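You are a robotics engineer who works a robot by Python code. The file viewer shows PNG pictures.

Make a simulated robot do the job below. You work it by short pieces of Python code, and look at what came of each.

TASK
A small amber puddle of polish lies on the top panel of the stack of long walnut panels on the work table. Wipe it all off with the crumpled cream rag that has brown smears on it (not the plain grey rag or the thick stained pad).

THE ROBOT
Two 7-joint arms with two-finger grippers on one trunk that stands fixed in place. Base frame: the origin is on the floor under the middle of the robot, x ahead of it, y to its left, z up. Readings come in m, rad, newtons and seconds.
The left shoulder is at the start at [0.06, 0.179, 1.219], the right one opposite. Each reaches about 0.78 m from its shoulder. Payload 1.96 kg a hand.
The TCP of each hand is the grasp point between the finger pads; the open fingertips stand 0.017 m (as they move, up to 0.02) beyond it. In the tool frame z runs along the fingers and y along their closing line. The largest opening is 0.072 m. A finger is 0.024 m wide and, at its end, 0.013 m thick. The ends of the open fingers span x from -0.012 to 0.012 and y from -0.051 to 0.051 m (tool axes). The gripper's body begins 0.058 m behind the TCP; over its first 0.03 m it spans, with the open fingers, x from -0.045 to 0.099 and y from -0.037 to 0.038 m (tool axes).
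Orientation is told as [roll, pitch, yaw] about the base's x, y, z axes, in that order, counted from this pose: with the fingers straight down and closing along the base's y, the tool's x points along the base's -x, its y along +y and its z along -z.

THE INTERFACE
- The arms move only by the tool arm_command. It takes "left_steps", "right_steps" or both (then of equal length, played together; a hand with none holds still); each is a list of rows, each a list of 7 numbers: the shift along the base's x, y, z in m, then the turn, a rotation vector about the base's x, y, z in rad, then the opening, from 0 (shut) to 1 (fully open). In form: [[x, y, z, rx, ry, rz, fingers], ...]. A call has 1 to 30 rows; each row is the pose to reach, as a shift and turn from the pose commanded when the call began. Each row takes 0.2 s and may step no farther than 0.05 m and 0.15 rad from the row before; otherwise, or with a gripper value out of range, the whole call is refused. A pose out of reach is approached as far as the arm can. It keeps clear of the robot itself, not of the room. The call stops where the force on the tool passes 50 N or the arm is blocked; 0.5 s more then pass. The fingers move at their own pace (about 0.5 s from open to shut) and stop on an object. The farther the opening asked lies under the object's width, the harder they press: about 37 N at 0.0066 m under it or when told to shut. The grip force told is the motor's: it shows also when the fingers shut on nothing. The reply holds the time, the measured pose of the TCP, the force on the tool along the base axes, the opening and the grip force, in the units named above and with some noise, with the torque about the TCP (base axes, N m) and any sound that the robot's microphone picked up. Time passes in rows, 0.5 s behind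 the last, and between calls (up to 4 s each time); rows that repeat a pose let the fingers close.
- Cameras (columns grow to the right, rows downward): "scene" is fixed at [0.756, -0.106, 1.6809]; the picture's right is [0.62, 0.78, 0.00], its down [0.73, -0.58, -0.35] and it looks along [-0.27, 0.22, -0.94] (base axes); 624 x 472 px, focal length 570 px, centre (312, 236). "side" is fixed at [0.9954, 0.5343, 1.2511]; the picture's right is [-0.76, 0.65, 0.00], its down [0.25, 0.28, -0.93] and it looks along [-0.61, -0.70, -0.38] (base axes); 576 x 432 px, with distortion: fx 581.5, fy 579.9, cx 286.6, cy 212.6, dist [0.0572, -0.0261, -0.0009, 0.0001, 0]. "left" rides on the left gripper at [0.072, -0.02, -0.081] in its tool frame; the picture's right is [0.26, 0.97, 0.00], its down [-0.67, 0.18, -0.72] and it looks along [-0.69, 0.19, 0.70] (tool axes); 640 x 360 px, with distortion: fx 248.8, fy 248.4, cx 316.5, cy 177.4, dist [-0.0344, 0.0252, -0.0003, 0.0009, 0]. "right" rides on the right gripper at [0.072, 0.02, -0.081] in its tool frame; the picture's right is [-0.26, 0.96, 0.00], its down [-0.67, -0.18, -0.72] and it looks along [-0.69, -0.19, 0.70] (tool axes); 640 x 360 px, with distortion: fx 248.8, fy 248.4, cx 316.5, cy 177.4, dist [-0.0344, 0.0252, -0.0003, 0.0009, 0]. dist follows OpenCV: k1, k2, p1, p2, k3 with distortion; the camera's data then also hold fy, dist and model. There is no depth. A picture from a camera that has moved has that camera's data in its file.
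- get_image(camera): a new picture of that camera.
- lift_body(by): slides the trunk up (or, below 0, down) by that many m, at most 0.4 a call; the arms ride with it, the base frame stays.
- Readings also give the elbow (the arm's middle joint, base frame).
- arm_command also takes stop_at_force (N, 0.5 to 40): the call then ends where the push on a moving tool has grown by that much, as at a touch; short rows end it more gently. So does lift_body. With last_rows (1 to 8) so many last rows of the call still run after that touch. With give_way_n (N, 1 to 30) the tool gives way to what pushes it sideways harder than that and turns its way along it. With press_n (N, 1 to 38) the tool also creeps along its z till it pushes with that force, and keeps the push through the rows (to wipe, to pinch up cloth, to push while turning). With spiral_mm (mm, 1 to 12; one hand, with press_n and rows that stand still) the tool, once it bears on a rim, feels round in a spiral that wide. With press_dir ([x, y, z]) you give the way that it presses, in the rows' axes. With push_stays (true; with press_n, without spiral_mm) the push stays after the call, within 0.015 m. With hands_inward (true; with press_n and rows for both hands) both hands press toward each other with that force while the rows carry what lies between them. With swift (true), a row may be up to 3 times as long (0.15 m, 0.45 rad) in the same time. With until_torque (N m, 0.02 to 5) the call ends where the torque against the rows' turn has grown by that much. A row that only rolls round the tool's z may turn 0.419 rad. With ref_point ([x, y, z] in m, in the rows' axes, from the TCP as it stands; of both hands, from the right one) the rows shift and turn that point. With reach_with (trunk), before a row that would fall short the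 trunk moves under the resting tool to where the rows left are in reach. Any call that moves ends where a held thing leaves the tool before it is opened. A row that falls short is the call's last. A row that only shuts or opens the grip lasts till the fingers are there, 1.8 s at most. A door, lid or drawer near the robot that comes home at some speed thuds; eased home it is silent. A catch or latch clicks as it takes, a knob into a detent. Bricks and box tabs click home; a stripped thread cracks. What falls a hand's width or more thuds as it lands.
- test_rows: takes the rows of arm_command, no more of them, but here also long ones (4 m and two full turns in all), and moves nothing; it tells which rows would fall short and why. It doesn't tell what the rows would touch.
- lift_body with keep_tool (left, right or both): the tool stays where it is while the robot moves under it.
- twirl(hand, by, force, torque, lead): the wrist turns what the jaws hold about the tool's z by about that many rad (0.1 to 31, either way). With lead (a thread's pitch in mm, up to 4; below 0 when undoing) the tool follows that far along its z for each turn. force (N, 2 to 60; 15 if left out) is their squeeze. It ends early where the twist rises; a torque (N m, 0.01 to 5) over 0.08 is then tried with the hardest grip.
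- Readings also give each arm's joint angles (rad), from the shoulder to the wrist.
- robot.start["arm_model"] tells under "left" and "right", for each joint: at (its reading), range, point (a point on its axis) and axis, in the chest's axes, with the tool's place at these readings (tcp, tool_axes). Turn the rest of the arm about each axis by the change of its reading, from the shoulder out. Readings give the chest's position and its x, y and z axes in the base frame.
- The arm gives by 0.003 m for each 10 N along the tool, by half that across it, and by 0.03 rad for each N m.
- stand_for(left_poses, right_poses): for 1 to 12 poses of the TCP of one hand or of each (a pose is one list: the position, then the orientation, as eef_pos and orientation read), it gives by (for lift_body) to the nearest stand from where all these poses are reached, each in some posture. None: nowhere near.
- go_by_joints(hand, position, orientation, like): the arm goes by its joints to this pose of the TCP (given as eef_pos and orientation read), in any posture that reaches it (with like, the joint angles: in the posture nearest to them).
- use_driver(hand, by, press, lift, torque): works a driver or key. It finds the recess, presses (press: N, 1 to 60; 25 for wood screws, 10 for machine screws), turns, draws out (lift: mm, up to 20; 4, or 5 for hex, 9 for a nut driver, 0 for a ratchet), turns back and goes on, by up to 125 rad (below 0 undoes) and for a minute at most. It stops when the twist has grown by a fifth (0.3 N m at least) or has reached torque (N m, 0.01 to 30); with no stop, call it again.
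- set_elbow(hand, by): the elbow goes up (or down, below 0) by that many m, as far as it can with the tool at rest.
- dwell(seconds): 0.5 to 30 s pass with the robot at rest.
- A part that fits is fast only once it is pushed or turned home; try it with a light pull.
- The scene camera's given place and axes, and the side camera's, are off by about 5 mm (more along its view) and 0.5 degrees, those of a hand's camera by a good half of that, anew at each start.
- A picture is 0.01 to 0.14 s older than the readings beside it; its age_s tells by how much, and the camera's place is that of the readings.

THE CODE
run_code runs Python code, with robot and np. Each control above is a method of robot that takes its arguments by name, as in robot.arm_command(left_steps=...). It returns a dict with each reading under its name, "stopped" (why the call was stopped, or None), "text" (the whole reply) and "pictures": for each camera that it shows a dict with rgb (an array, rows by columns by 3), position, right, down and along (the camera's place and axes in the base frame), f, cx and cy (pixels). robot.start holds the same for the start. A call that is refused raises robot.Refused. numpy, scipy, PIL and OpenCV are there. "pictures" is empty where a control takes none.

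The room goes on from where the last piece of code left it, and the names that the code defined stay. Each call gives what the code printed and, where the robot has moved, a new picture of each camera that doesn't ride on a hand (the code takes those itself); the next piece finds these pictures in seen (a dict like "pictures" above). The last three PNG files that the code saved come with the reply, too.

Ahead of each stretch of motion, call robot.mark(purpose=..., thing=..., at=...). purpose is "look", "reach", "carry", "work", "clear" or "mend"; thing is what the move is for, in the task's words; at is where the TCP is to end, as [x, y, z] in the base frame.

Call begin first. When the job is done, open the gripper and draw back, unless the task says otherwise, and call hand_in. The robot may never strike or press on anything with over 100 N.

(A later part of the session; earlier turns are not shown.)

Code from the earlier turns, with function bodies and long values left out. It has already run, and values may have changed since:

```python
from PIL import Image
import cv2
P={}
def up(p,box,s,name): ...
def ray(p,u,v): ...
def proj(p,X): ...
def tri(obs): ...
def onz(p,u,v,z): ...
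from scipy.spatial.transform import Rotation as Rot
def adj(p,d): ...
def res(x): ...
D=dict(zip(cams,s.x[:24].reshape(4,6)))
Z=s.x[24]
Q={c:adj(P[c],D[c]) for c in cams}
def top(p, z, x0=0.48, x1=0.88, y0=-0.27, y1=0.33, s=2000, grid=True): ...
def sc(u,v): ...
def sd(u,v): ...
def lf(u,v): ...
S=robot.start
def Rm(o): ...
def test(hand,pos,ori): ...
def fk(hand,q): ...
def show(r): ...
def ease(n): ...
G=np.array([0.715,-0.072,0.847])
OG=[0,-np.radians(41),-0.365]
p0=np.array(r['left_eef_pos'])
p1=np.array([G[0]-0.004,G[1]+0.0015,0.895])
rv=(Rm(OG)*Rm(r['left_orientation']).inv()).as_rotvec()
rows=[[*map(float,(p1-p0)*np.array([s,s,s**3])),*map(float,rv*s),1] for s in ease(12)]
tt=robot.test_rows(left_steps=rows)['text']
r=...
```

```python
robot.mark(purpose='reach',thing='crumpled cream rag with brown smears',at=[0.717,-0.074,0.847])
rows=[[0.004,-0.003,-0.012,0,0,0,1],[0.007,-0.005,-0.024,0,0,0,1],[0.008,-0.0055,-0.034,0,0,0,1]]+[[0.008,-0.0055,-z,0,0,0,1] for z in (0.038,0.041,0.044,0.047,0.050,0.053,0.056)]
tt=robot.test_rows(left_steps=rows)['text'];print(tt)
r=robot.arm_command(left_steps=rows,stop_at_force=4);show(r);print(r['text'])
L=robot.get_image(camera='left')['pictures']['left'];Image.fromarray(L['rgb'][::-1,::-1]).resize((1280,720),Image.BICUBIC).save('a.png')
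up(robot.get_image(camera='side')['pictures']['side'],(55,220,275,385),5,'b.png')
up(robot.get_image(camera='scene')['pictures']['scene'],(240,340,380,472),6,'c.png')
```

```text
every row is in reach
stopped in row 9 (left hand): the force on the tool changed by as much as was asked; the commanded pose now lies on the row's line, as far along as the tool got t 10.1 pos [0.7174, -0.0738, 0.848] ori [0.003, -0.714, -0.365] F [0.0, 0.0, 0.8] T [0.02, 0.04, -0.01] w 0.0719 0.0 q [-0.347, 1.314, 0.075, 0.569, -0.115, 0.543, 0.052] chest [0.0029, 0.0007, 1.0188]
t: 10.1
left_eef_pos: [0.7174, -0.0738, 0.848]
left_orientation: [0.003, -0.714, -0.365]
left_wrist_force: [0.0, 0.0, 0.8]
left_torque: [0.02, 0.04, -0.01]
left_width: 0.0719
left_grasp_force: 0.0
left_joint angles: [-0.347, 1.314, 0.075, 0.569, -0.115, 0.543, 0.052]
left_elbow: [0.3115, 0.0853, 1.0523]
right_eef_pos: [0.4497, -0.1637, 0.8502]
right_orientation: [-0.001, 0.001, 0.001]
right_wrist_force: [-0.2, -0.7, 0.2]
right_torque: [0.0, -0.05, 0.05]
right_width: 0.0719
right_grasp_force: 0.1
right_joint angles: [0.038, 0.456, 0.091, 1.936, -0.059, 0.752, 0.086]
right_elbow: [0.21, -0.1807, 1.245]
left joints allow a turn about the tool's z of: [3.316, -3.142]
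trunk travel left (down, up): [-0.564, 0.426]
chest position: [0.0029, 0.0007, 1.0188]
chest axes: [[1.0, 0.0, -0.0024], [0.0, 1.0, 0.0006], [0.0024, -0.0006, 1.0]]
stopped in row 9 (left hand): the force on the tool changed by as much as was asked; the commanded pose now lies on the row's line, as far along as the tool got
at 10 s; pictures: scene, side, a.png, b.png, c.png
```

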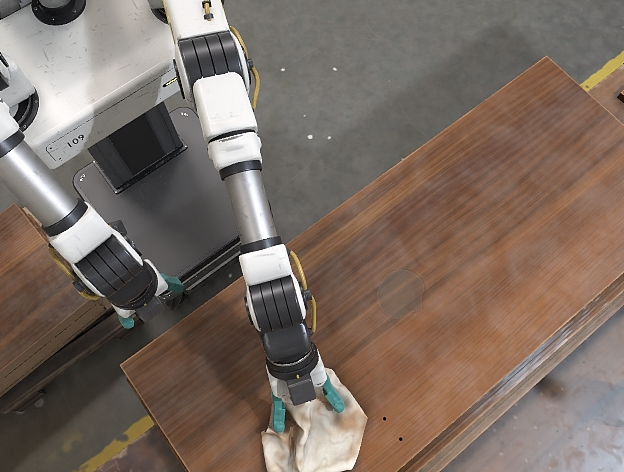

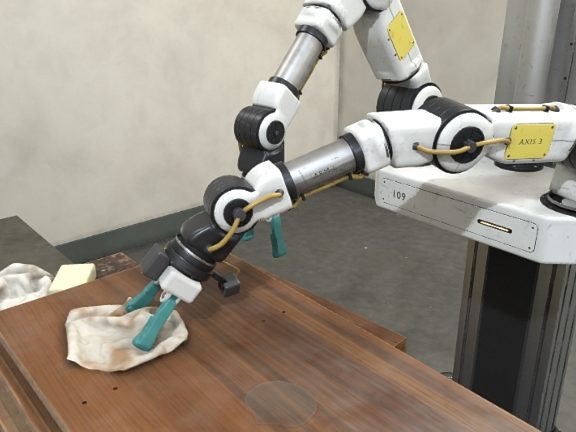

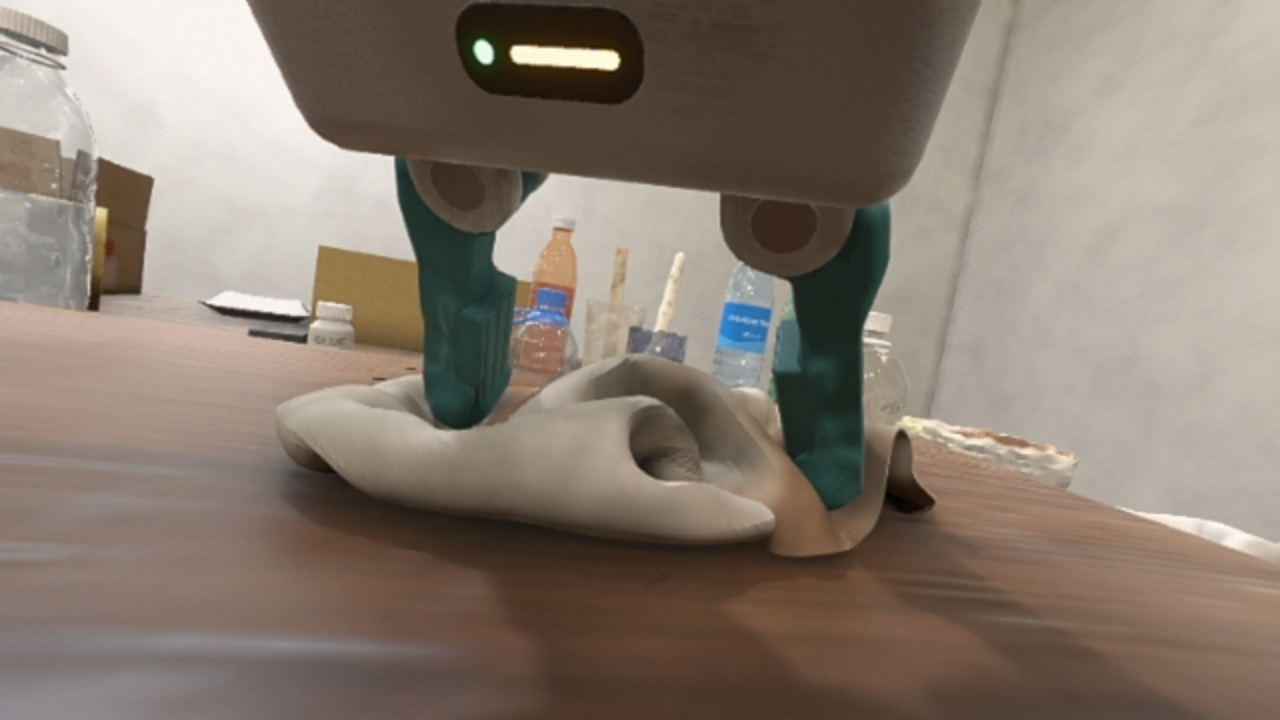

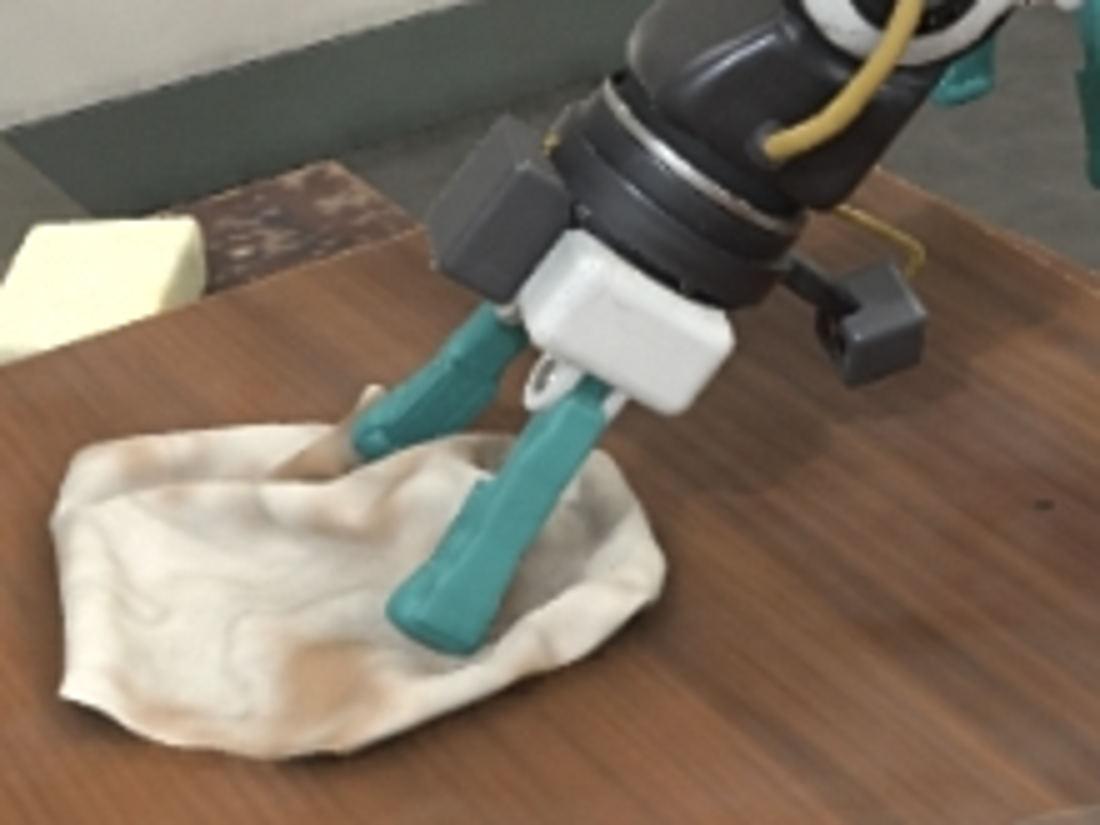

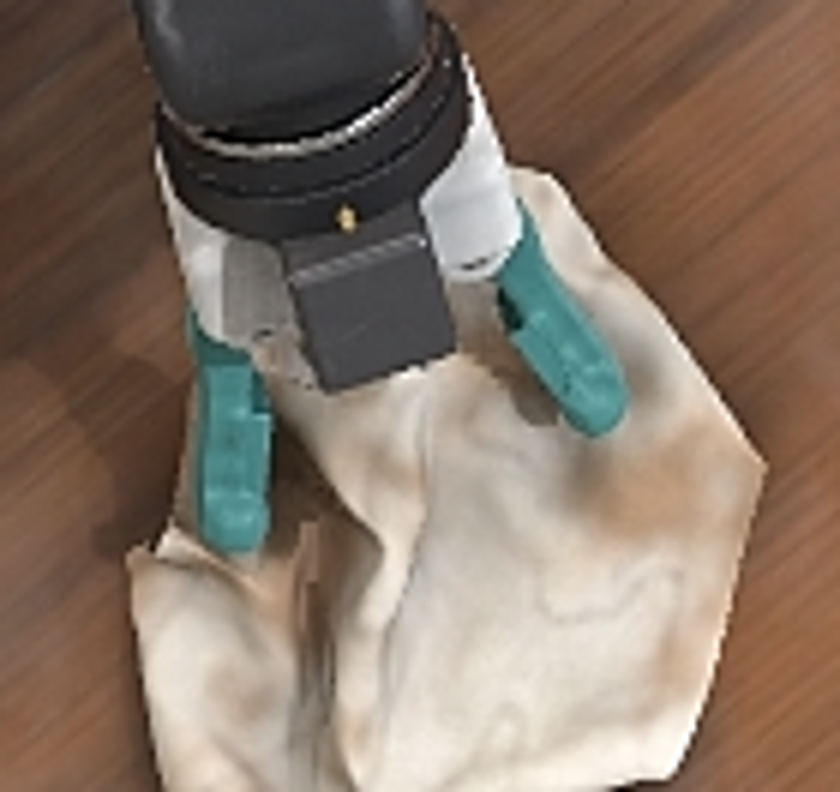

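```python
def looks(sb=(55,220,355,432),cb=(230,230,480,472)):
    L=robot.get_image(camera='left')['pictures']['left'];Image.fromarray(L['rgb'][::-1,::-1]).resize((1280,720),Image.BICUBIC).save('a.png')
    up(robot.get_image(camera='side')['pictures']['side'],sb,4,'b.png')
    sc_=adj(robot.get_image(camera='scene')['pictures']['scene'],D['scene'])
    Image.fromarray(top(sc_,Z)).save('c.png')
robot.mark(purpose='reach',thing='crumpled cream rag with brown smears',at=[0.717,-0.074,0.848])
rows=[[0,0,0,0,0,0,f] for f in (0.8,0.6,0.4,0.2,0,0)]
r=robot.arm_command(left_steps=rows,press_n=3,press_dir=[0,0,-1]);show(r);print(r['text'].split('chest axes')[1])
looks()
```

```text
None t 27.2 pos [0.7169, -0.0738, 0.8482] ori [0.006, -0.717, -0.367] F [0.3, 0.4, 2.2] T [0.0, -0.03, -0.02] w 0.002 36.4 q [-0.347, 1.307, 0.073, 0.581, -0.115, 0.536, 0.052] chest [0.0027, 0.0008, 1.0188]
: [[1.0, 0.0, -0.0023], [0.0, 1.0, 0.0006], [0.0023, -0.0006, 1.0]]
at 28 s; pictures: scene, side, a.png, b.png, c.png
```

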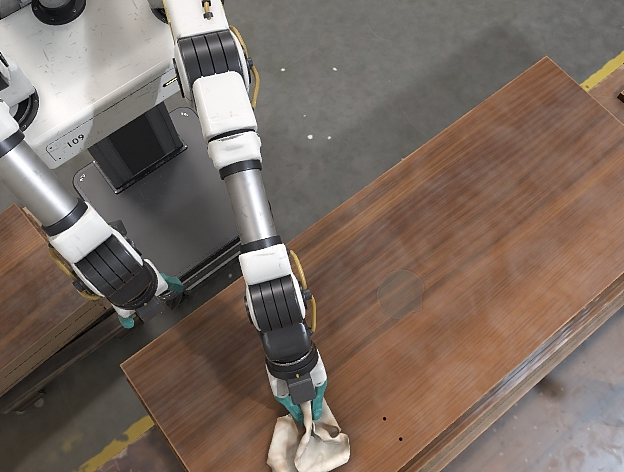

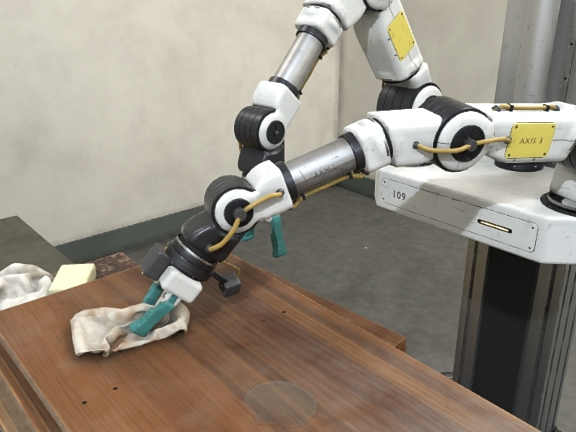

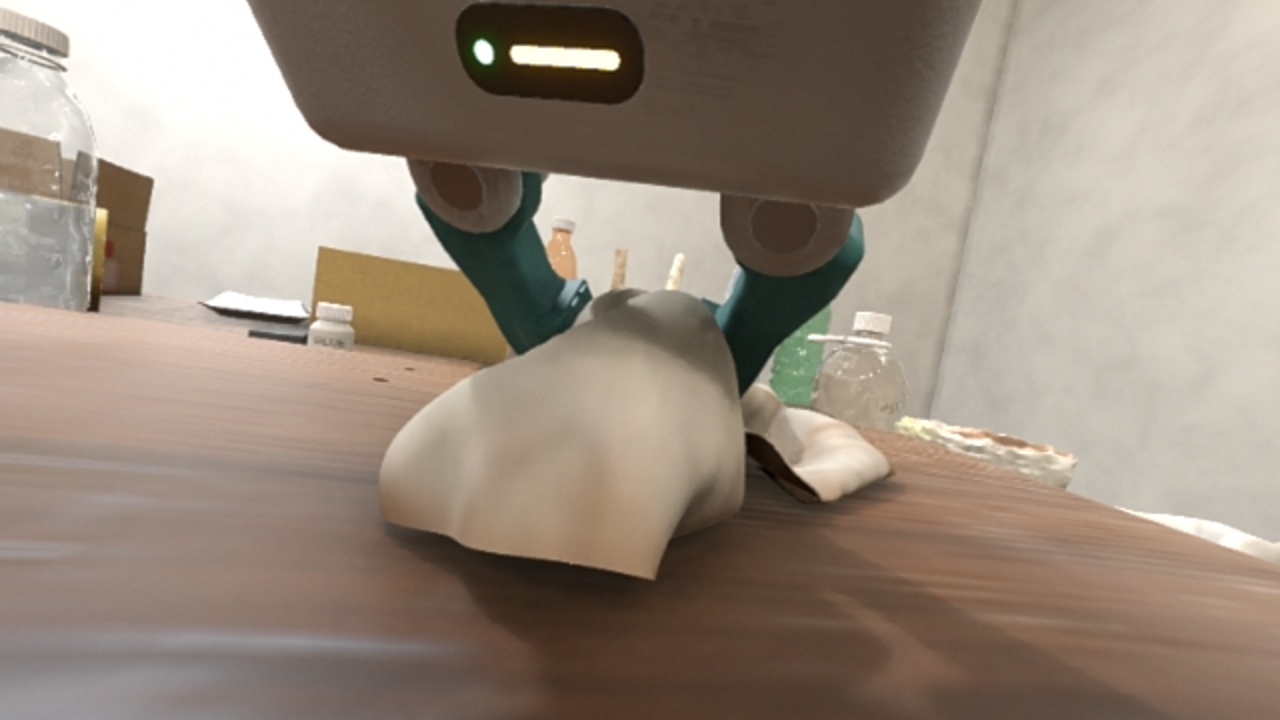

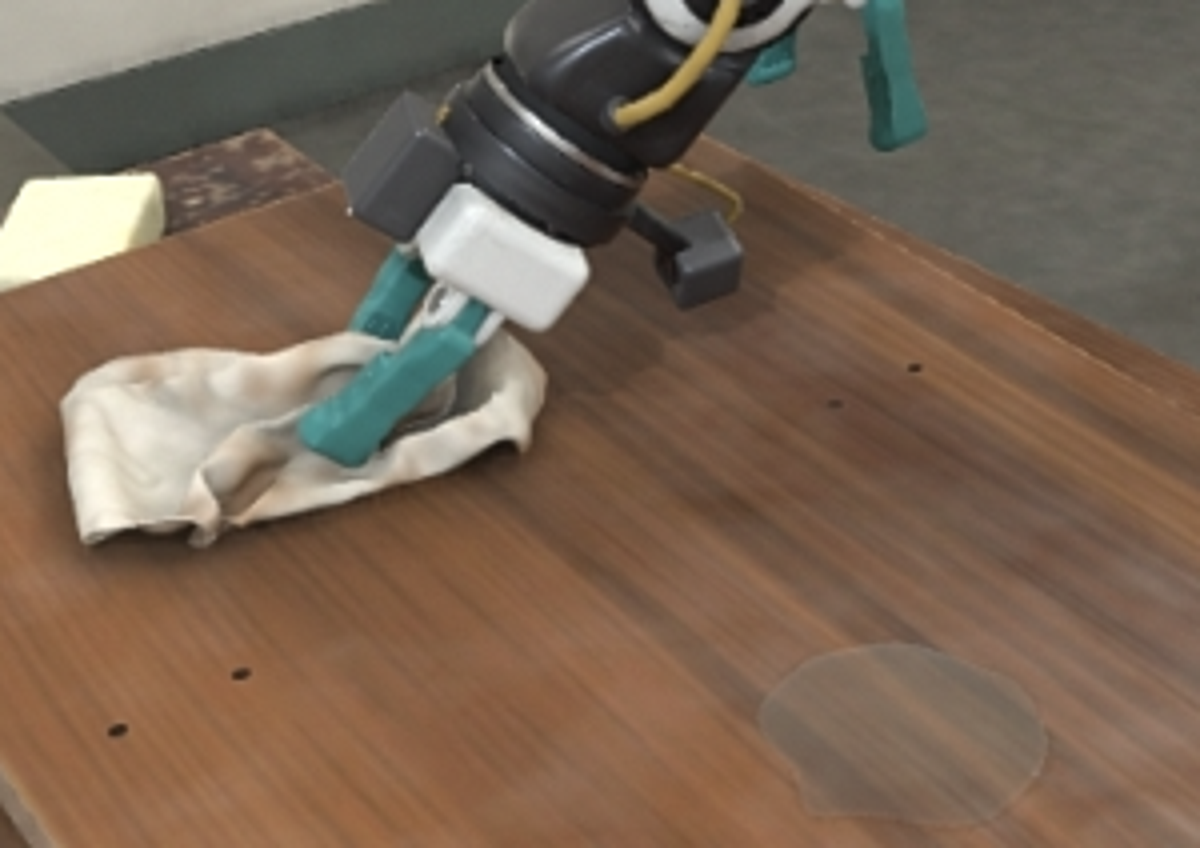

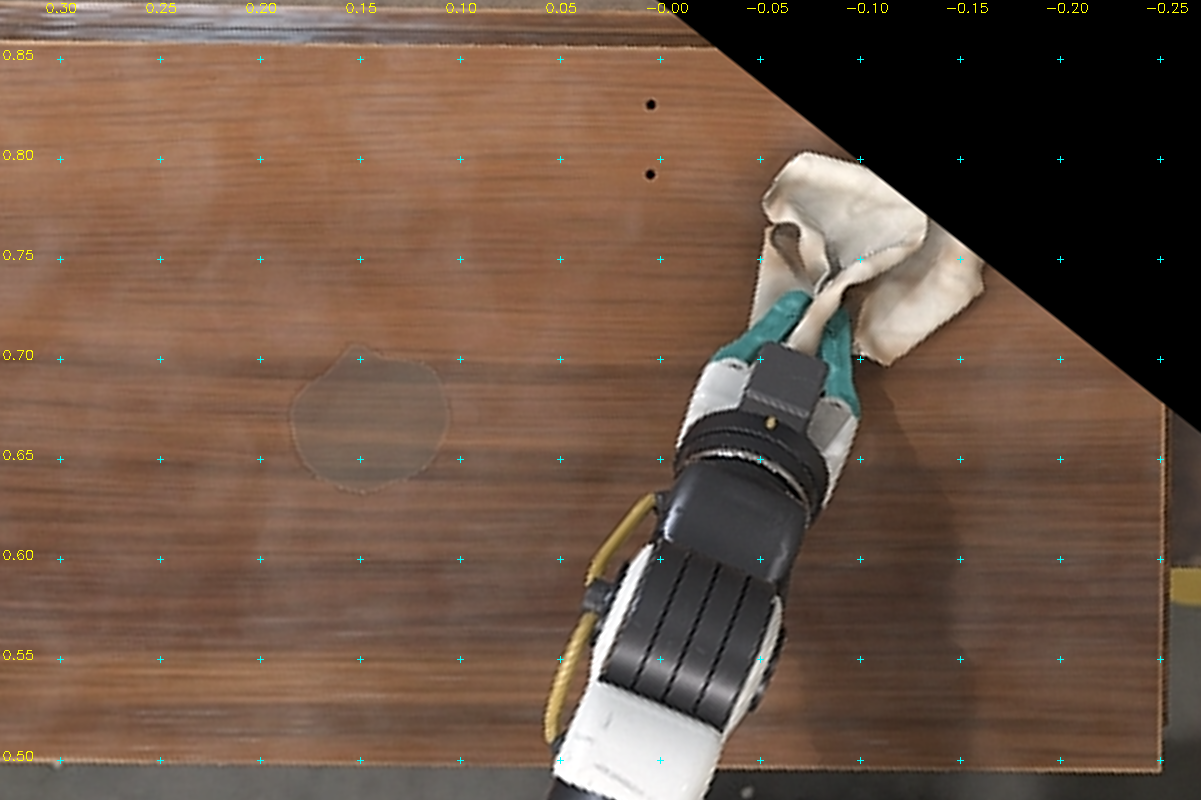

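```python
G=np.array(r['left_eef_pos']);OG=r['left_orientation']
p0=G.copy();p1=np.array([0.658,0.068,0.862]);OW=[0,-np.radians(33),-0.12]
robot.mark(purpose='carry',thing='crumpled cream rag with brown smears',at=p1.tolist())
rv=(Rm(OW)*Rm(OG).inv()).as_rotvec()
rows=[]
for t in np.arange(1,13)/12:
    s=3*t*t-2*t**3
    d=(p1-p0)*s; d[2]+=0.045*np.sin(np.pi*t)
    rows.append([*map(float,d),*map(float,rv*s),0])
tt=robot.test_rows(left_steps=rows)['text'];print(tt)
r=robot.arm_command(left_steps=rows);show(r)
looks(sb=(110,220,410,432))
```

```text
every row is in reach
None t 31.5 pos [0.6582, 0.0687, 0.8596] ori [-0.005, -0.572, -0.117] F [-0.5, 0.0, -0.3] T [0.03, -0.04, 0.0] w 0.002 36.7 q [-0.202, 0.859, -0.01, 1.316, -0.08, 0.394, 0.145] chest [0.0028, 0.0011, 1.0188]
at 32 s; pictures: scene, side, a.png, b.png, c.png
```

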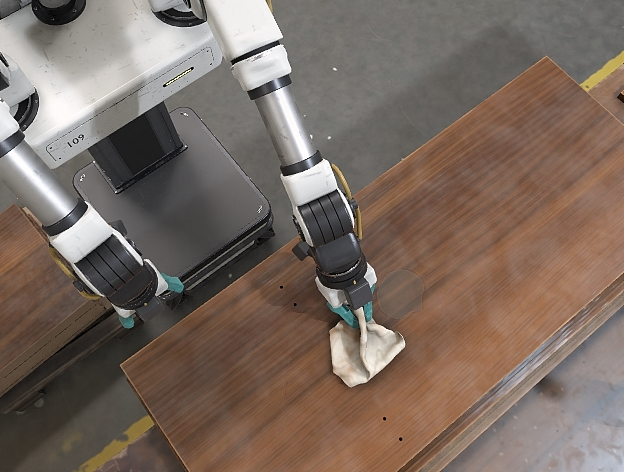

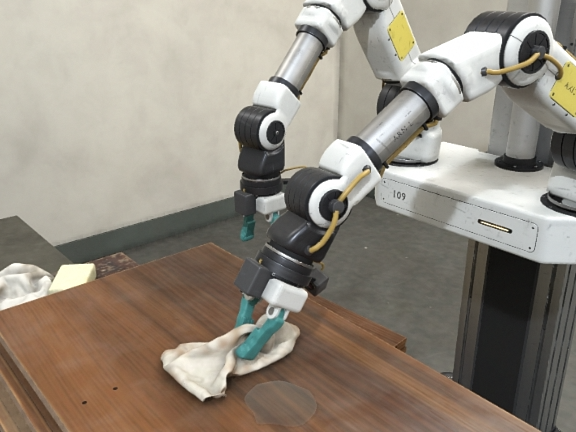

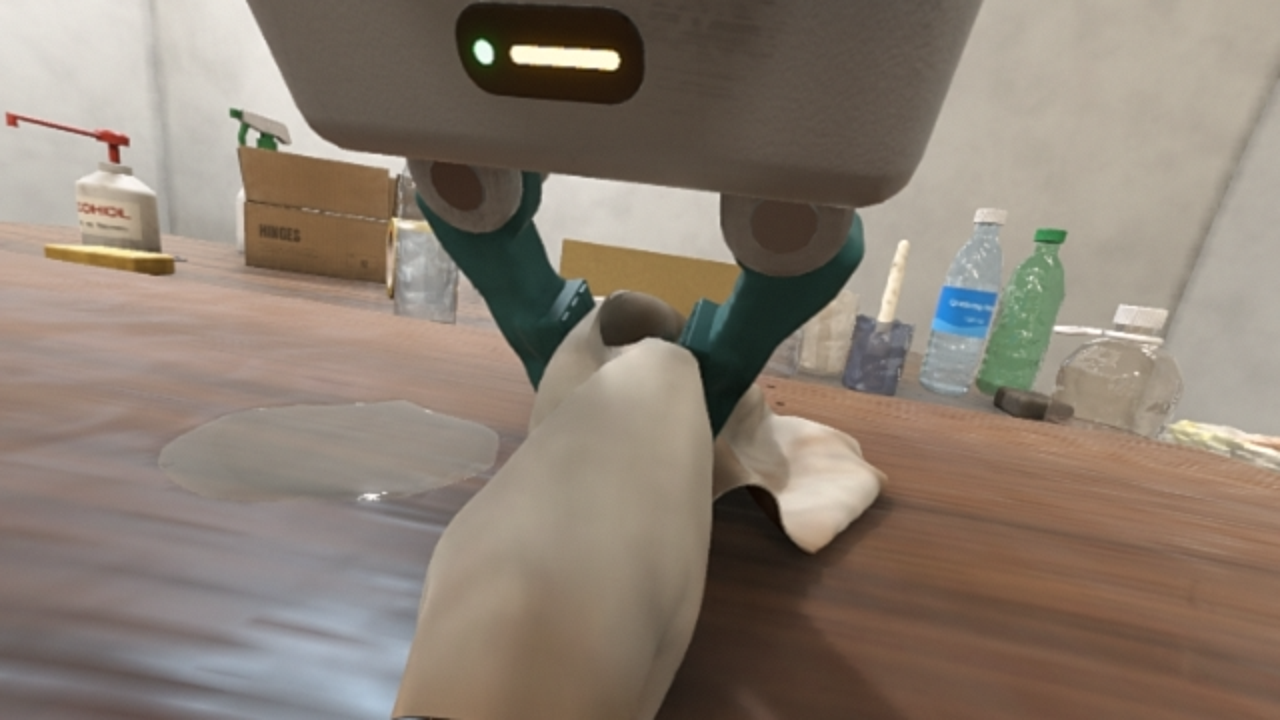

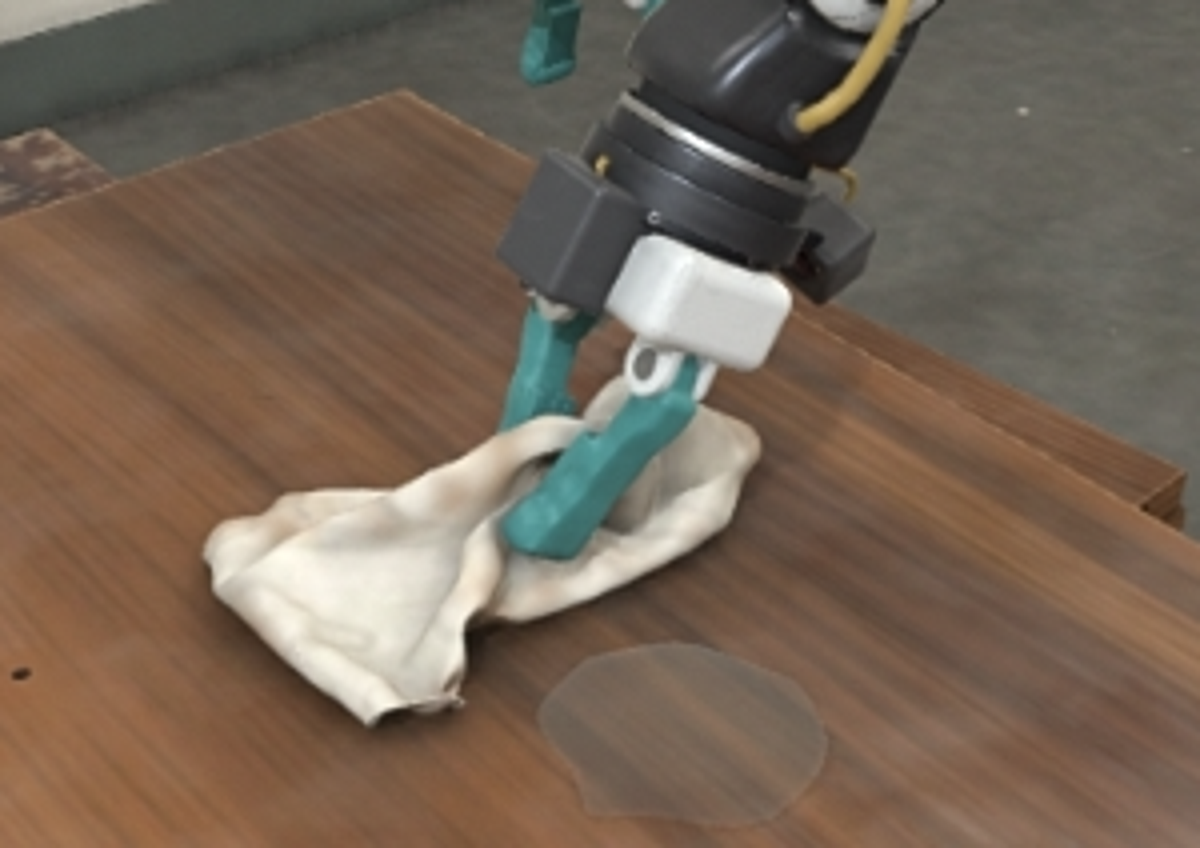

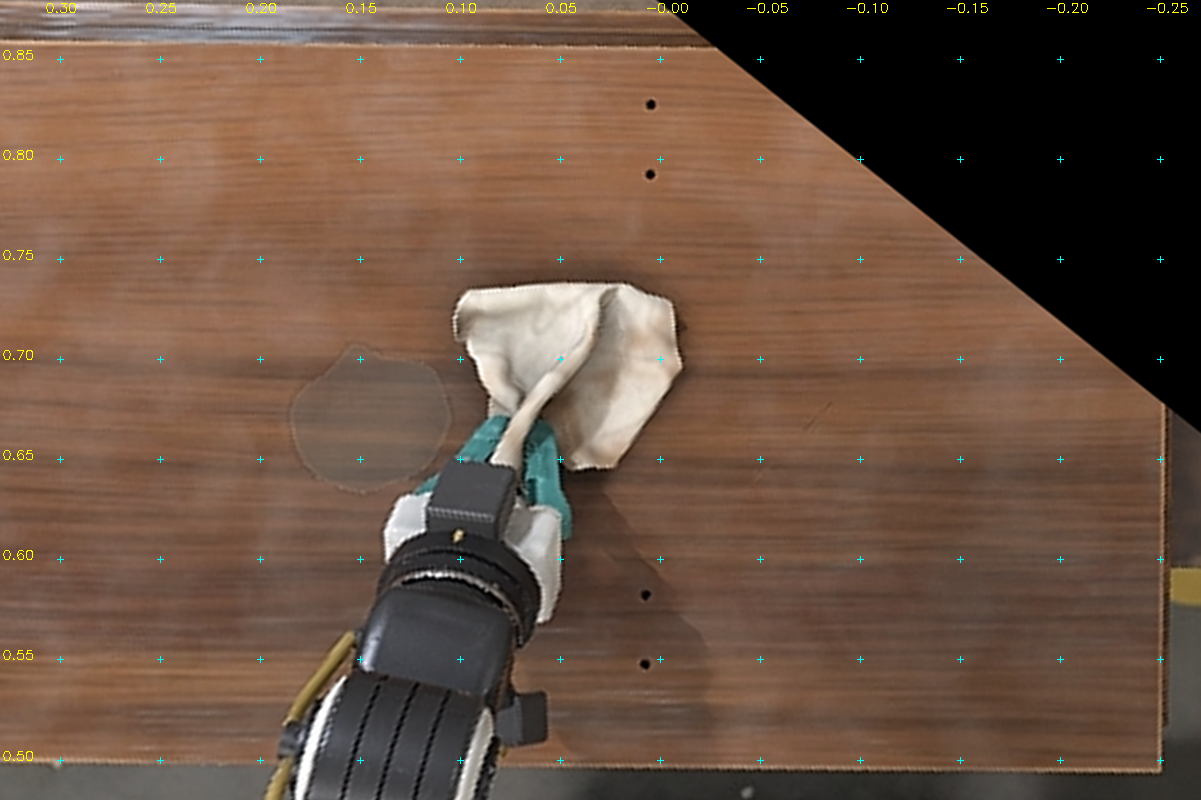

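```python
robot.mark(purpose='work',thing='amber puddle of polish',at=[0.666,0.235,0.849])
n=20
rows=[[float(0.008*min(1,i/5)),float(0.166*s),0,0,0,0,0] for i,s in enumerate(ease(n),1)]
r=robot.arm_command(left_steps=rows,press_n=5,press_dir=[0,0,-1]);show(r);print(r['text'].split('chest axes')[1])
looks(sb=(170,220,470,432))
```

```text
None t 36.8 pos [0.6664, 0.2313, 0.8476] ori [-0.008, -0.576, -0.115] F [-0.5, -2.5, 5.2] T [-0.06, -0.03, -0.03] w 0.002 36.9 q [0.286, 0.909, 0.241, 1.295, -0.038, 0.396, -0.278] chest [0.0026, 0.0, 1.0187]
: [[1.0, 0.0, -0.0016], [0.0, 1.0, 0.0002], [0.0016, -0.0002, 1.0]]
at 38 s; pictures: scene, side, a.png, b.png, c.png
```

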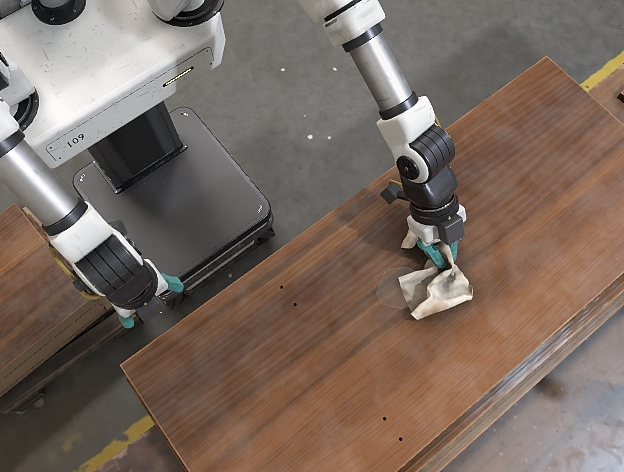

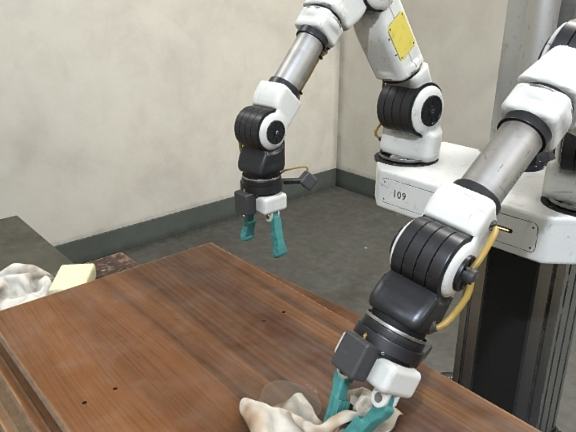

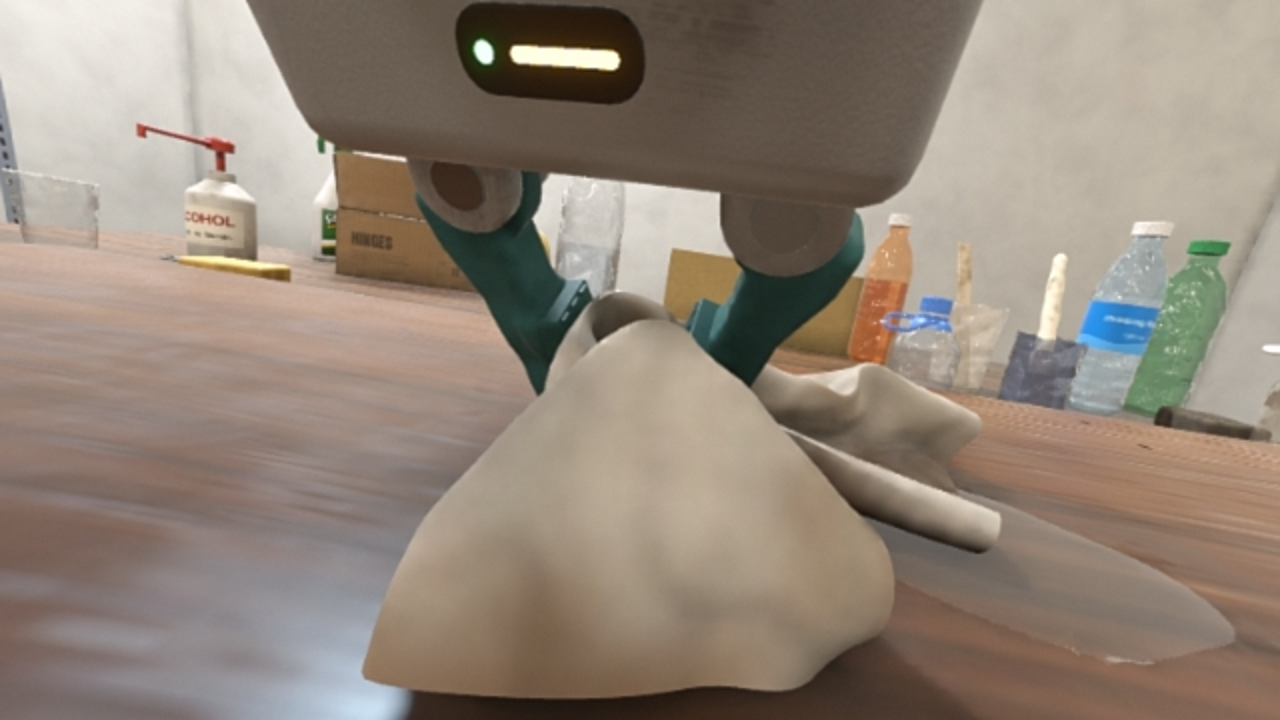

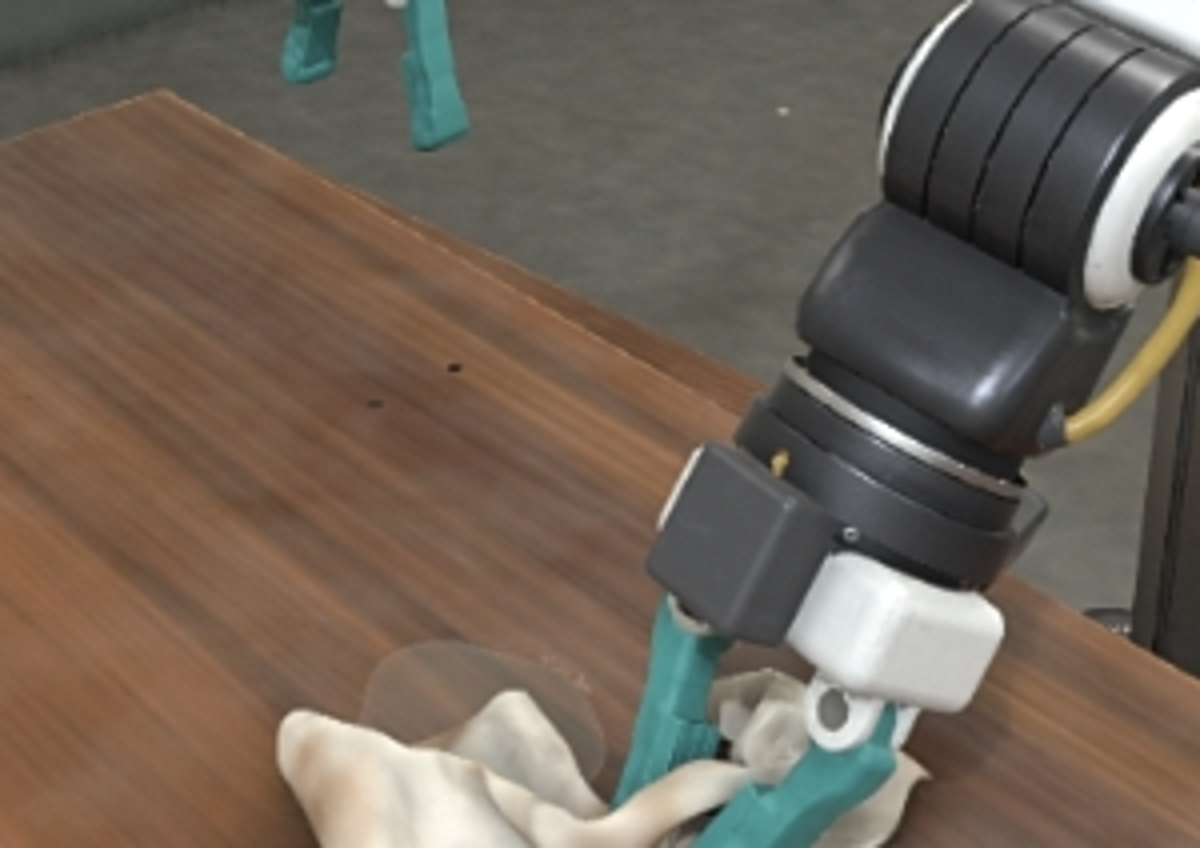

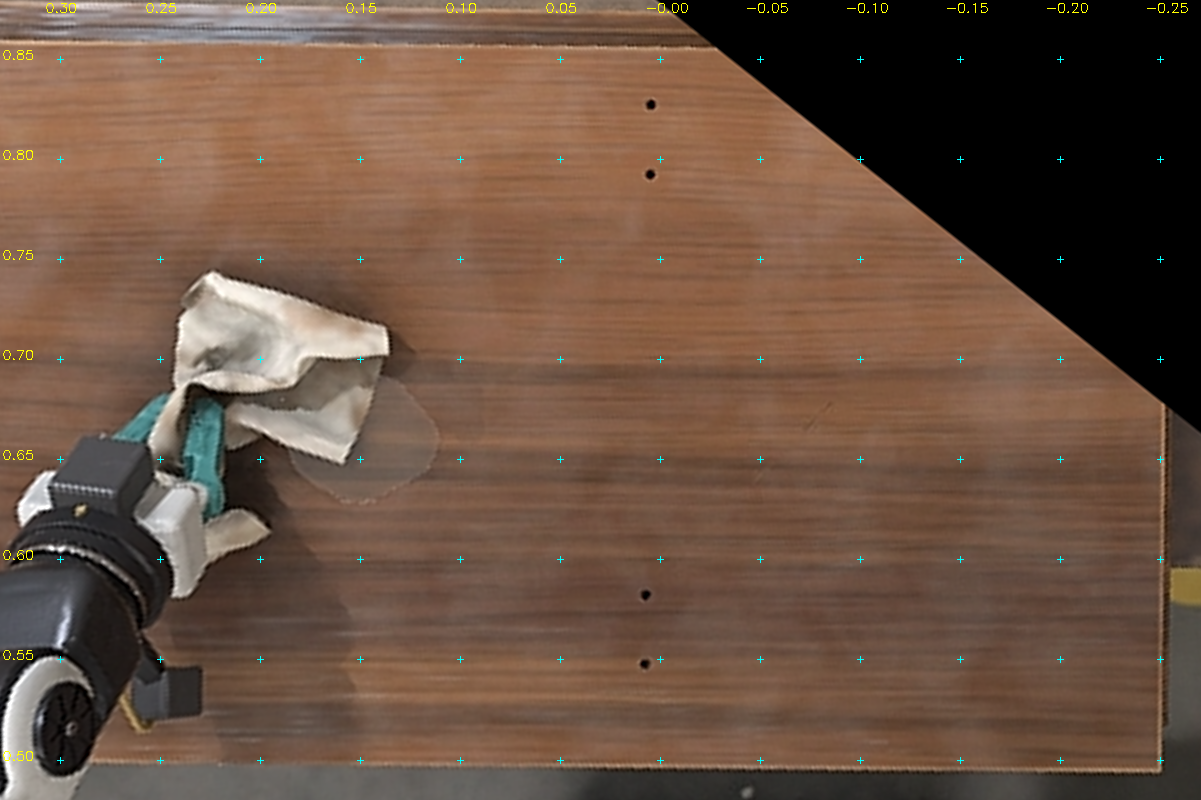

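```python
ref={c:(P[c]['rgb'].astype(np.float32)+robot.start['pictures'][c]['rgb'])/2 for c in('scene','side')}
def avg(c,n=6): return np.mean([robot.get_image(camera=c)['pictures'][c]['rgb'].astype(np.float32) for _ in range(n)],0)
hist=[]
def diff(box=dict(x0=.56,x1=.78,y0=0.0,y1=.30,s=2200)):
    out=[];h={}
    for c in('scene','side'):
        a=avg(c);h[c]=a
        A=top(dict(Q[c],rgb=a),Z,grid=False,**box);B=top(dict(Q[c],rgb=ref[c]),Z,grid=False,**box)
        d=cv2.GaussianBlur(np.log((np.maximum(A,0)+3)/(np.maximum(B,0)+3)),(0,0),2);d-=np.median(d[B.sum(-1)>30],0)
        di=np.clip(128+d*600,0,255).astype(np.uint8);s=box['s']
        for x in np.arange(np.ceil(box['x0']/.05)*.05,box['x1'],.05):
            for y in np.arange(np.ceil(box['y0']/.05)*.05,box['y1'],.05):
                cv2.drawMarker(di,(int((box['y1']-y)*s),int((box['x1']-x)*s)),(255,0,0),cv2.MARKER_CROSS,7)
                cv2.putText(di,'%.2f'%y,(int((box['y1']-y)*s)-15,12),0,.45,(255,255,0))
            cv2.putText(di,'%.2f'%x,(2,int((box['x1']-x)*s)),0,.45,(255,255,0))
        out.append(np.hstack([np.clip(A,0,255).astype(np.uint8),di]))
    hist.append(h);Image.fromarray(np.vstack(out)).save('d.png')
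diff();print(robot.get_image(camera='scene')['text'])
```

```text
taken
at 39 s; pictures: d.png
```

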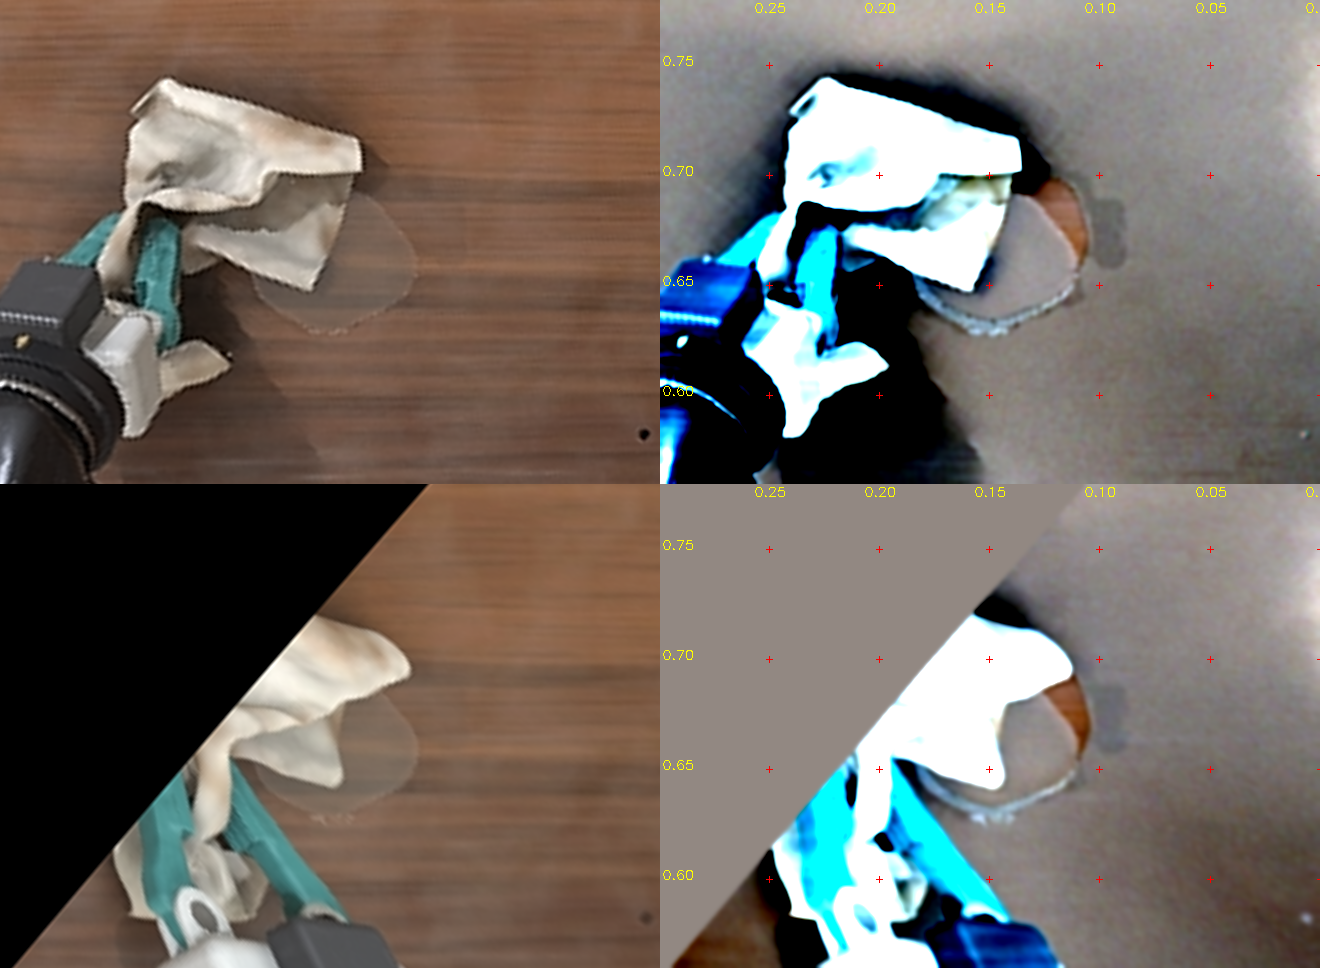

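```python
cur=np.array([0.666,0.234])
def wipe(path,step,f=5):
    global cur,r
    path=np.vstack([cur,path]);d=np.r_[0,np.cumsum(np.linalg.norm(np.diff(path,axis=0),axis=1))]
    n=int(np.ceil(d[-1]/step));u=np.linspace(0,d[-1],n+1)[1:]
    W=np.c_[np.interp(u,d,path[:,0]),np.interp(u,d,path[:,1])]
    robot.mark(purpose='work',thing='amber puddle of polish',at=[float(W[-1,0]),float(W[-1,1]),0.848])
    for ch in np.array_split(W,int(np.ceil(n/30))):
        r=robot.arm_command(left_steps=[[float(w[0]-cur[0]),float(w[1]-cur[1]),0,0,0,0,0] for w in ch],press_n=f,press_dir=[0,0,-1]);show(r)
        if r['stopped']: cur=np.array(r['left_eef_pos'][:2]);return
        cur=ch[-1].copy()
C=np.array([0.661,0.148])
a=np.linspace(np.pi*0.85,np.pi*5.0,120)
path=np.vstack([C+0.022*np.c_[np.cos(a),np.sin(a)],[[0.643,0.125],[0.655,0.10],[0.665,0.085]]])
wipe(path,0.0075)
looks(sb=(130,220,430,432));diff()
```

```text
None t 45.5 pos [0.6406, 0.1539, 0.8482] ori [-0.006, -0.576, -0.117] F [-0.2, 1.3, 4.2] T [0.01, 0.01, 0.01] w 0.002 36.5 q [0.058, 0.794, 0.112, 1.485, -0.037, 0.29, -0.087] chest [0.0028, 0.0001, 1.0186]
None t 51.8 pos [0.6646, 0.0839, 0.8481] ori [-0.007, -0.575, -0.117] F [-1.1, 1.3, 4.7] T [-0.01, 0.04, -0.01] w 0.002 36.9 q [-0.166, 0.897, -0.007, 1.288, -0.037, 0.379, 0.073] chest [0.0029, -0.0002, 1.0186]
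at 54 s; pictures: scene, side, b.png, c.png, d.png
```

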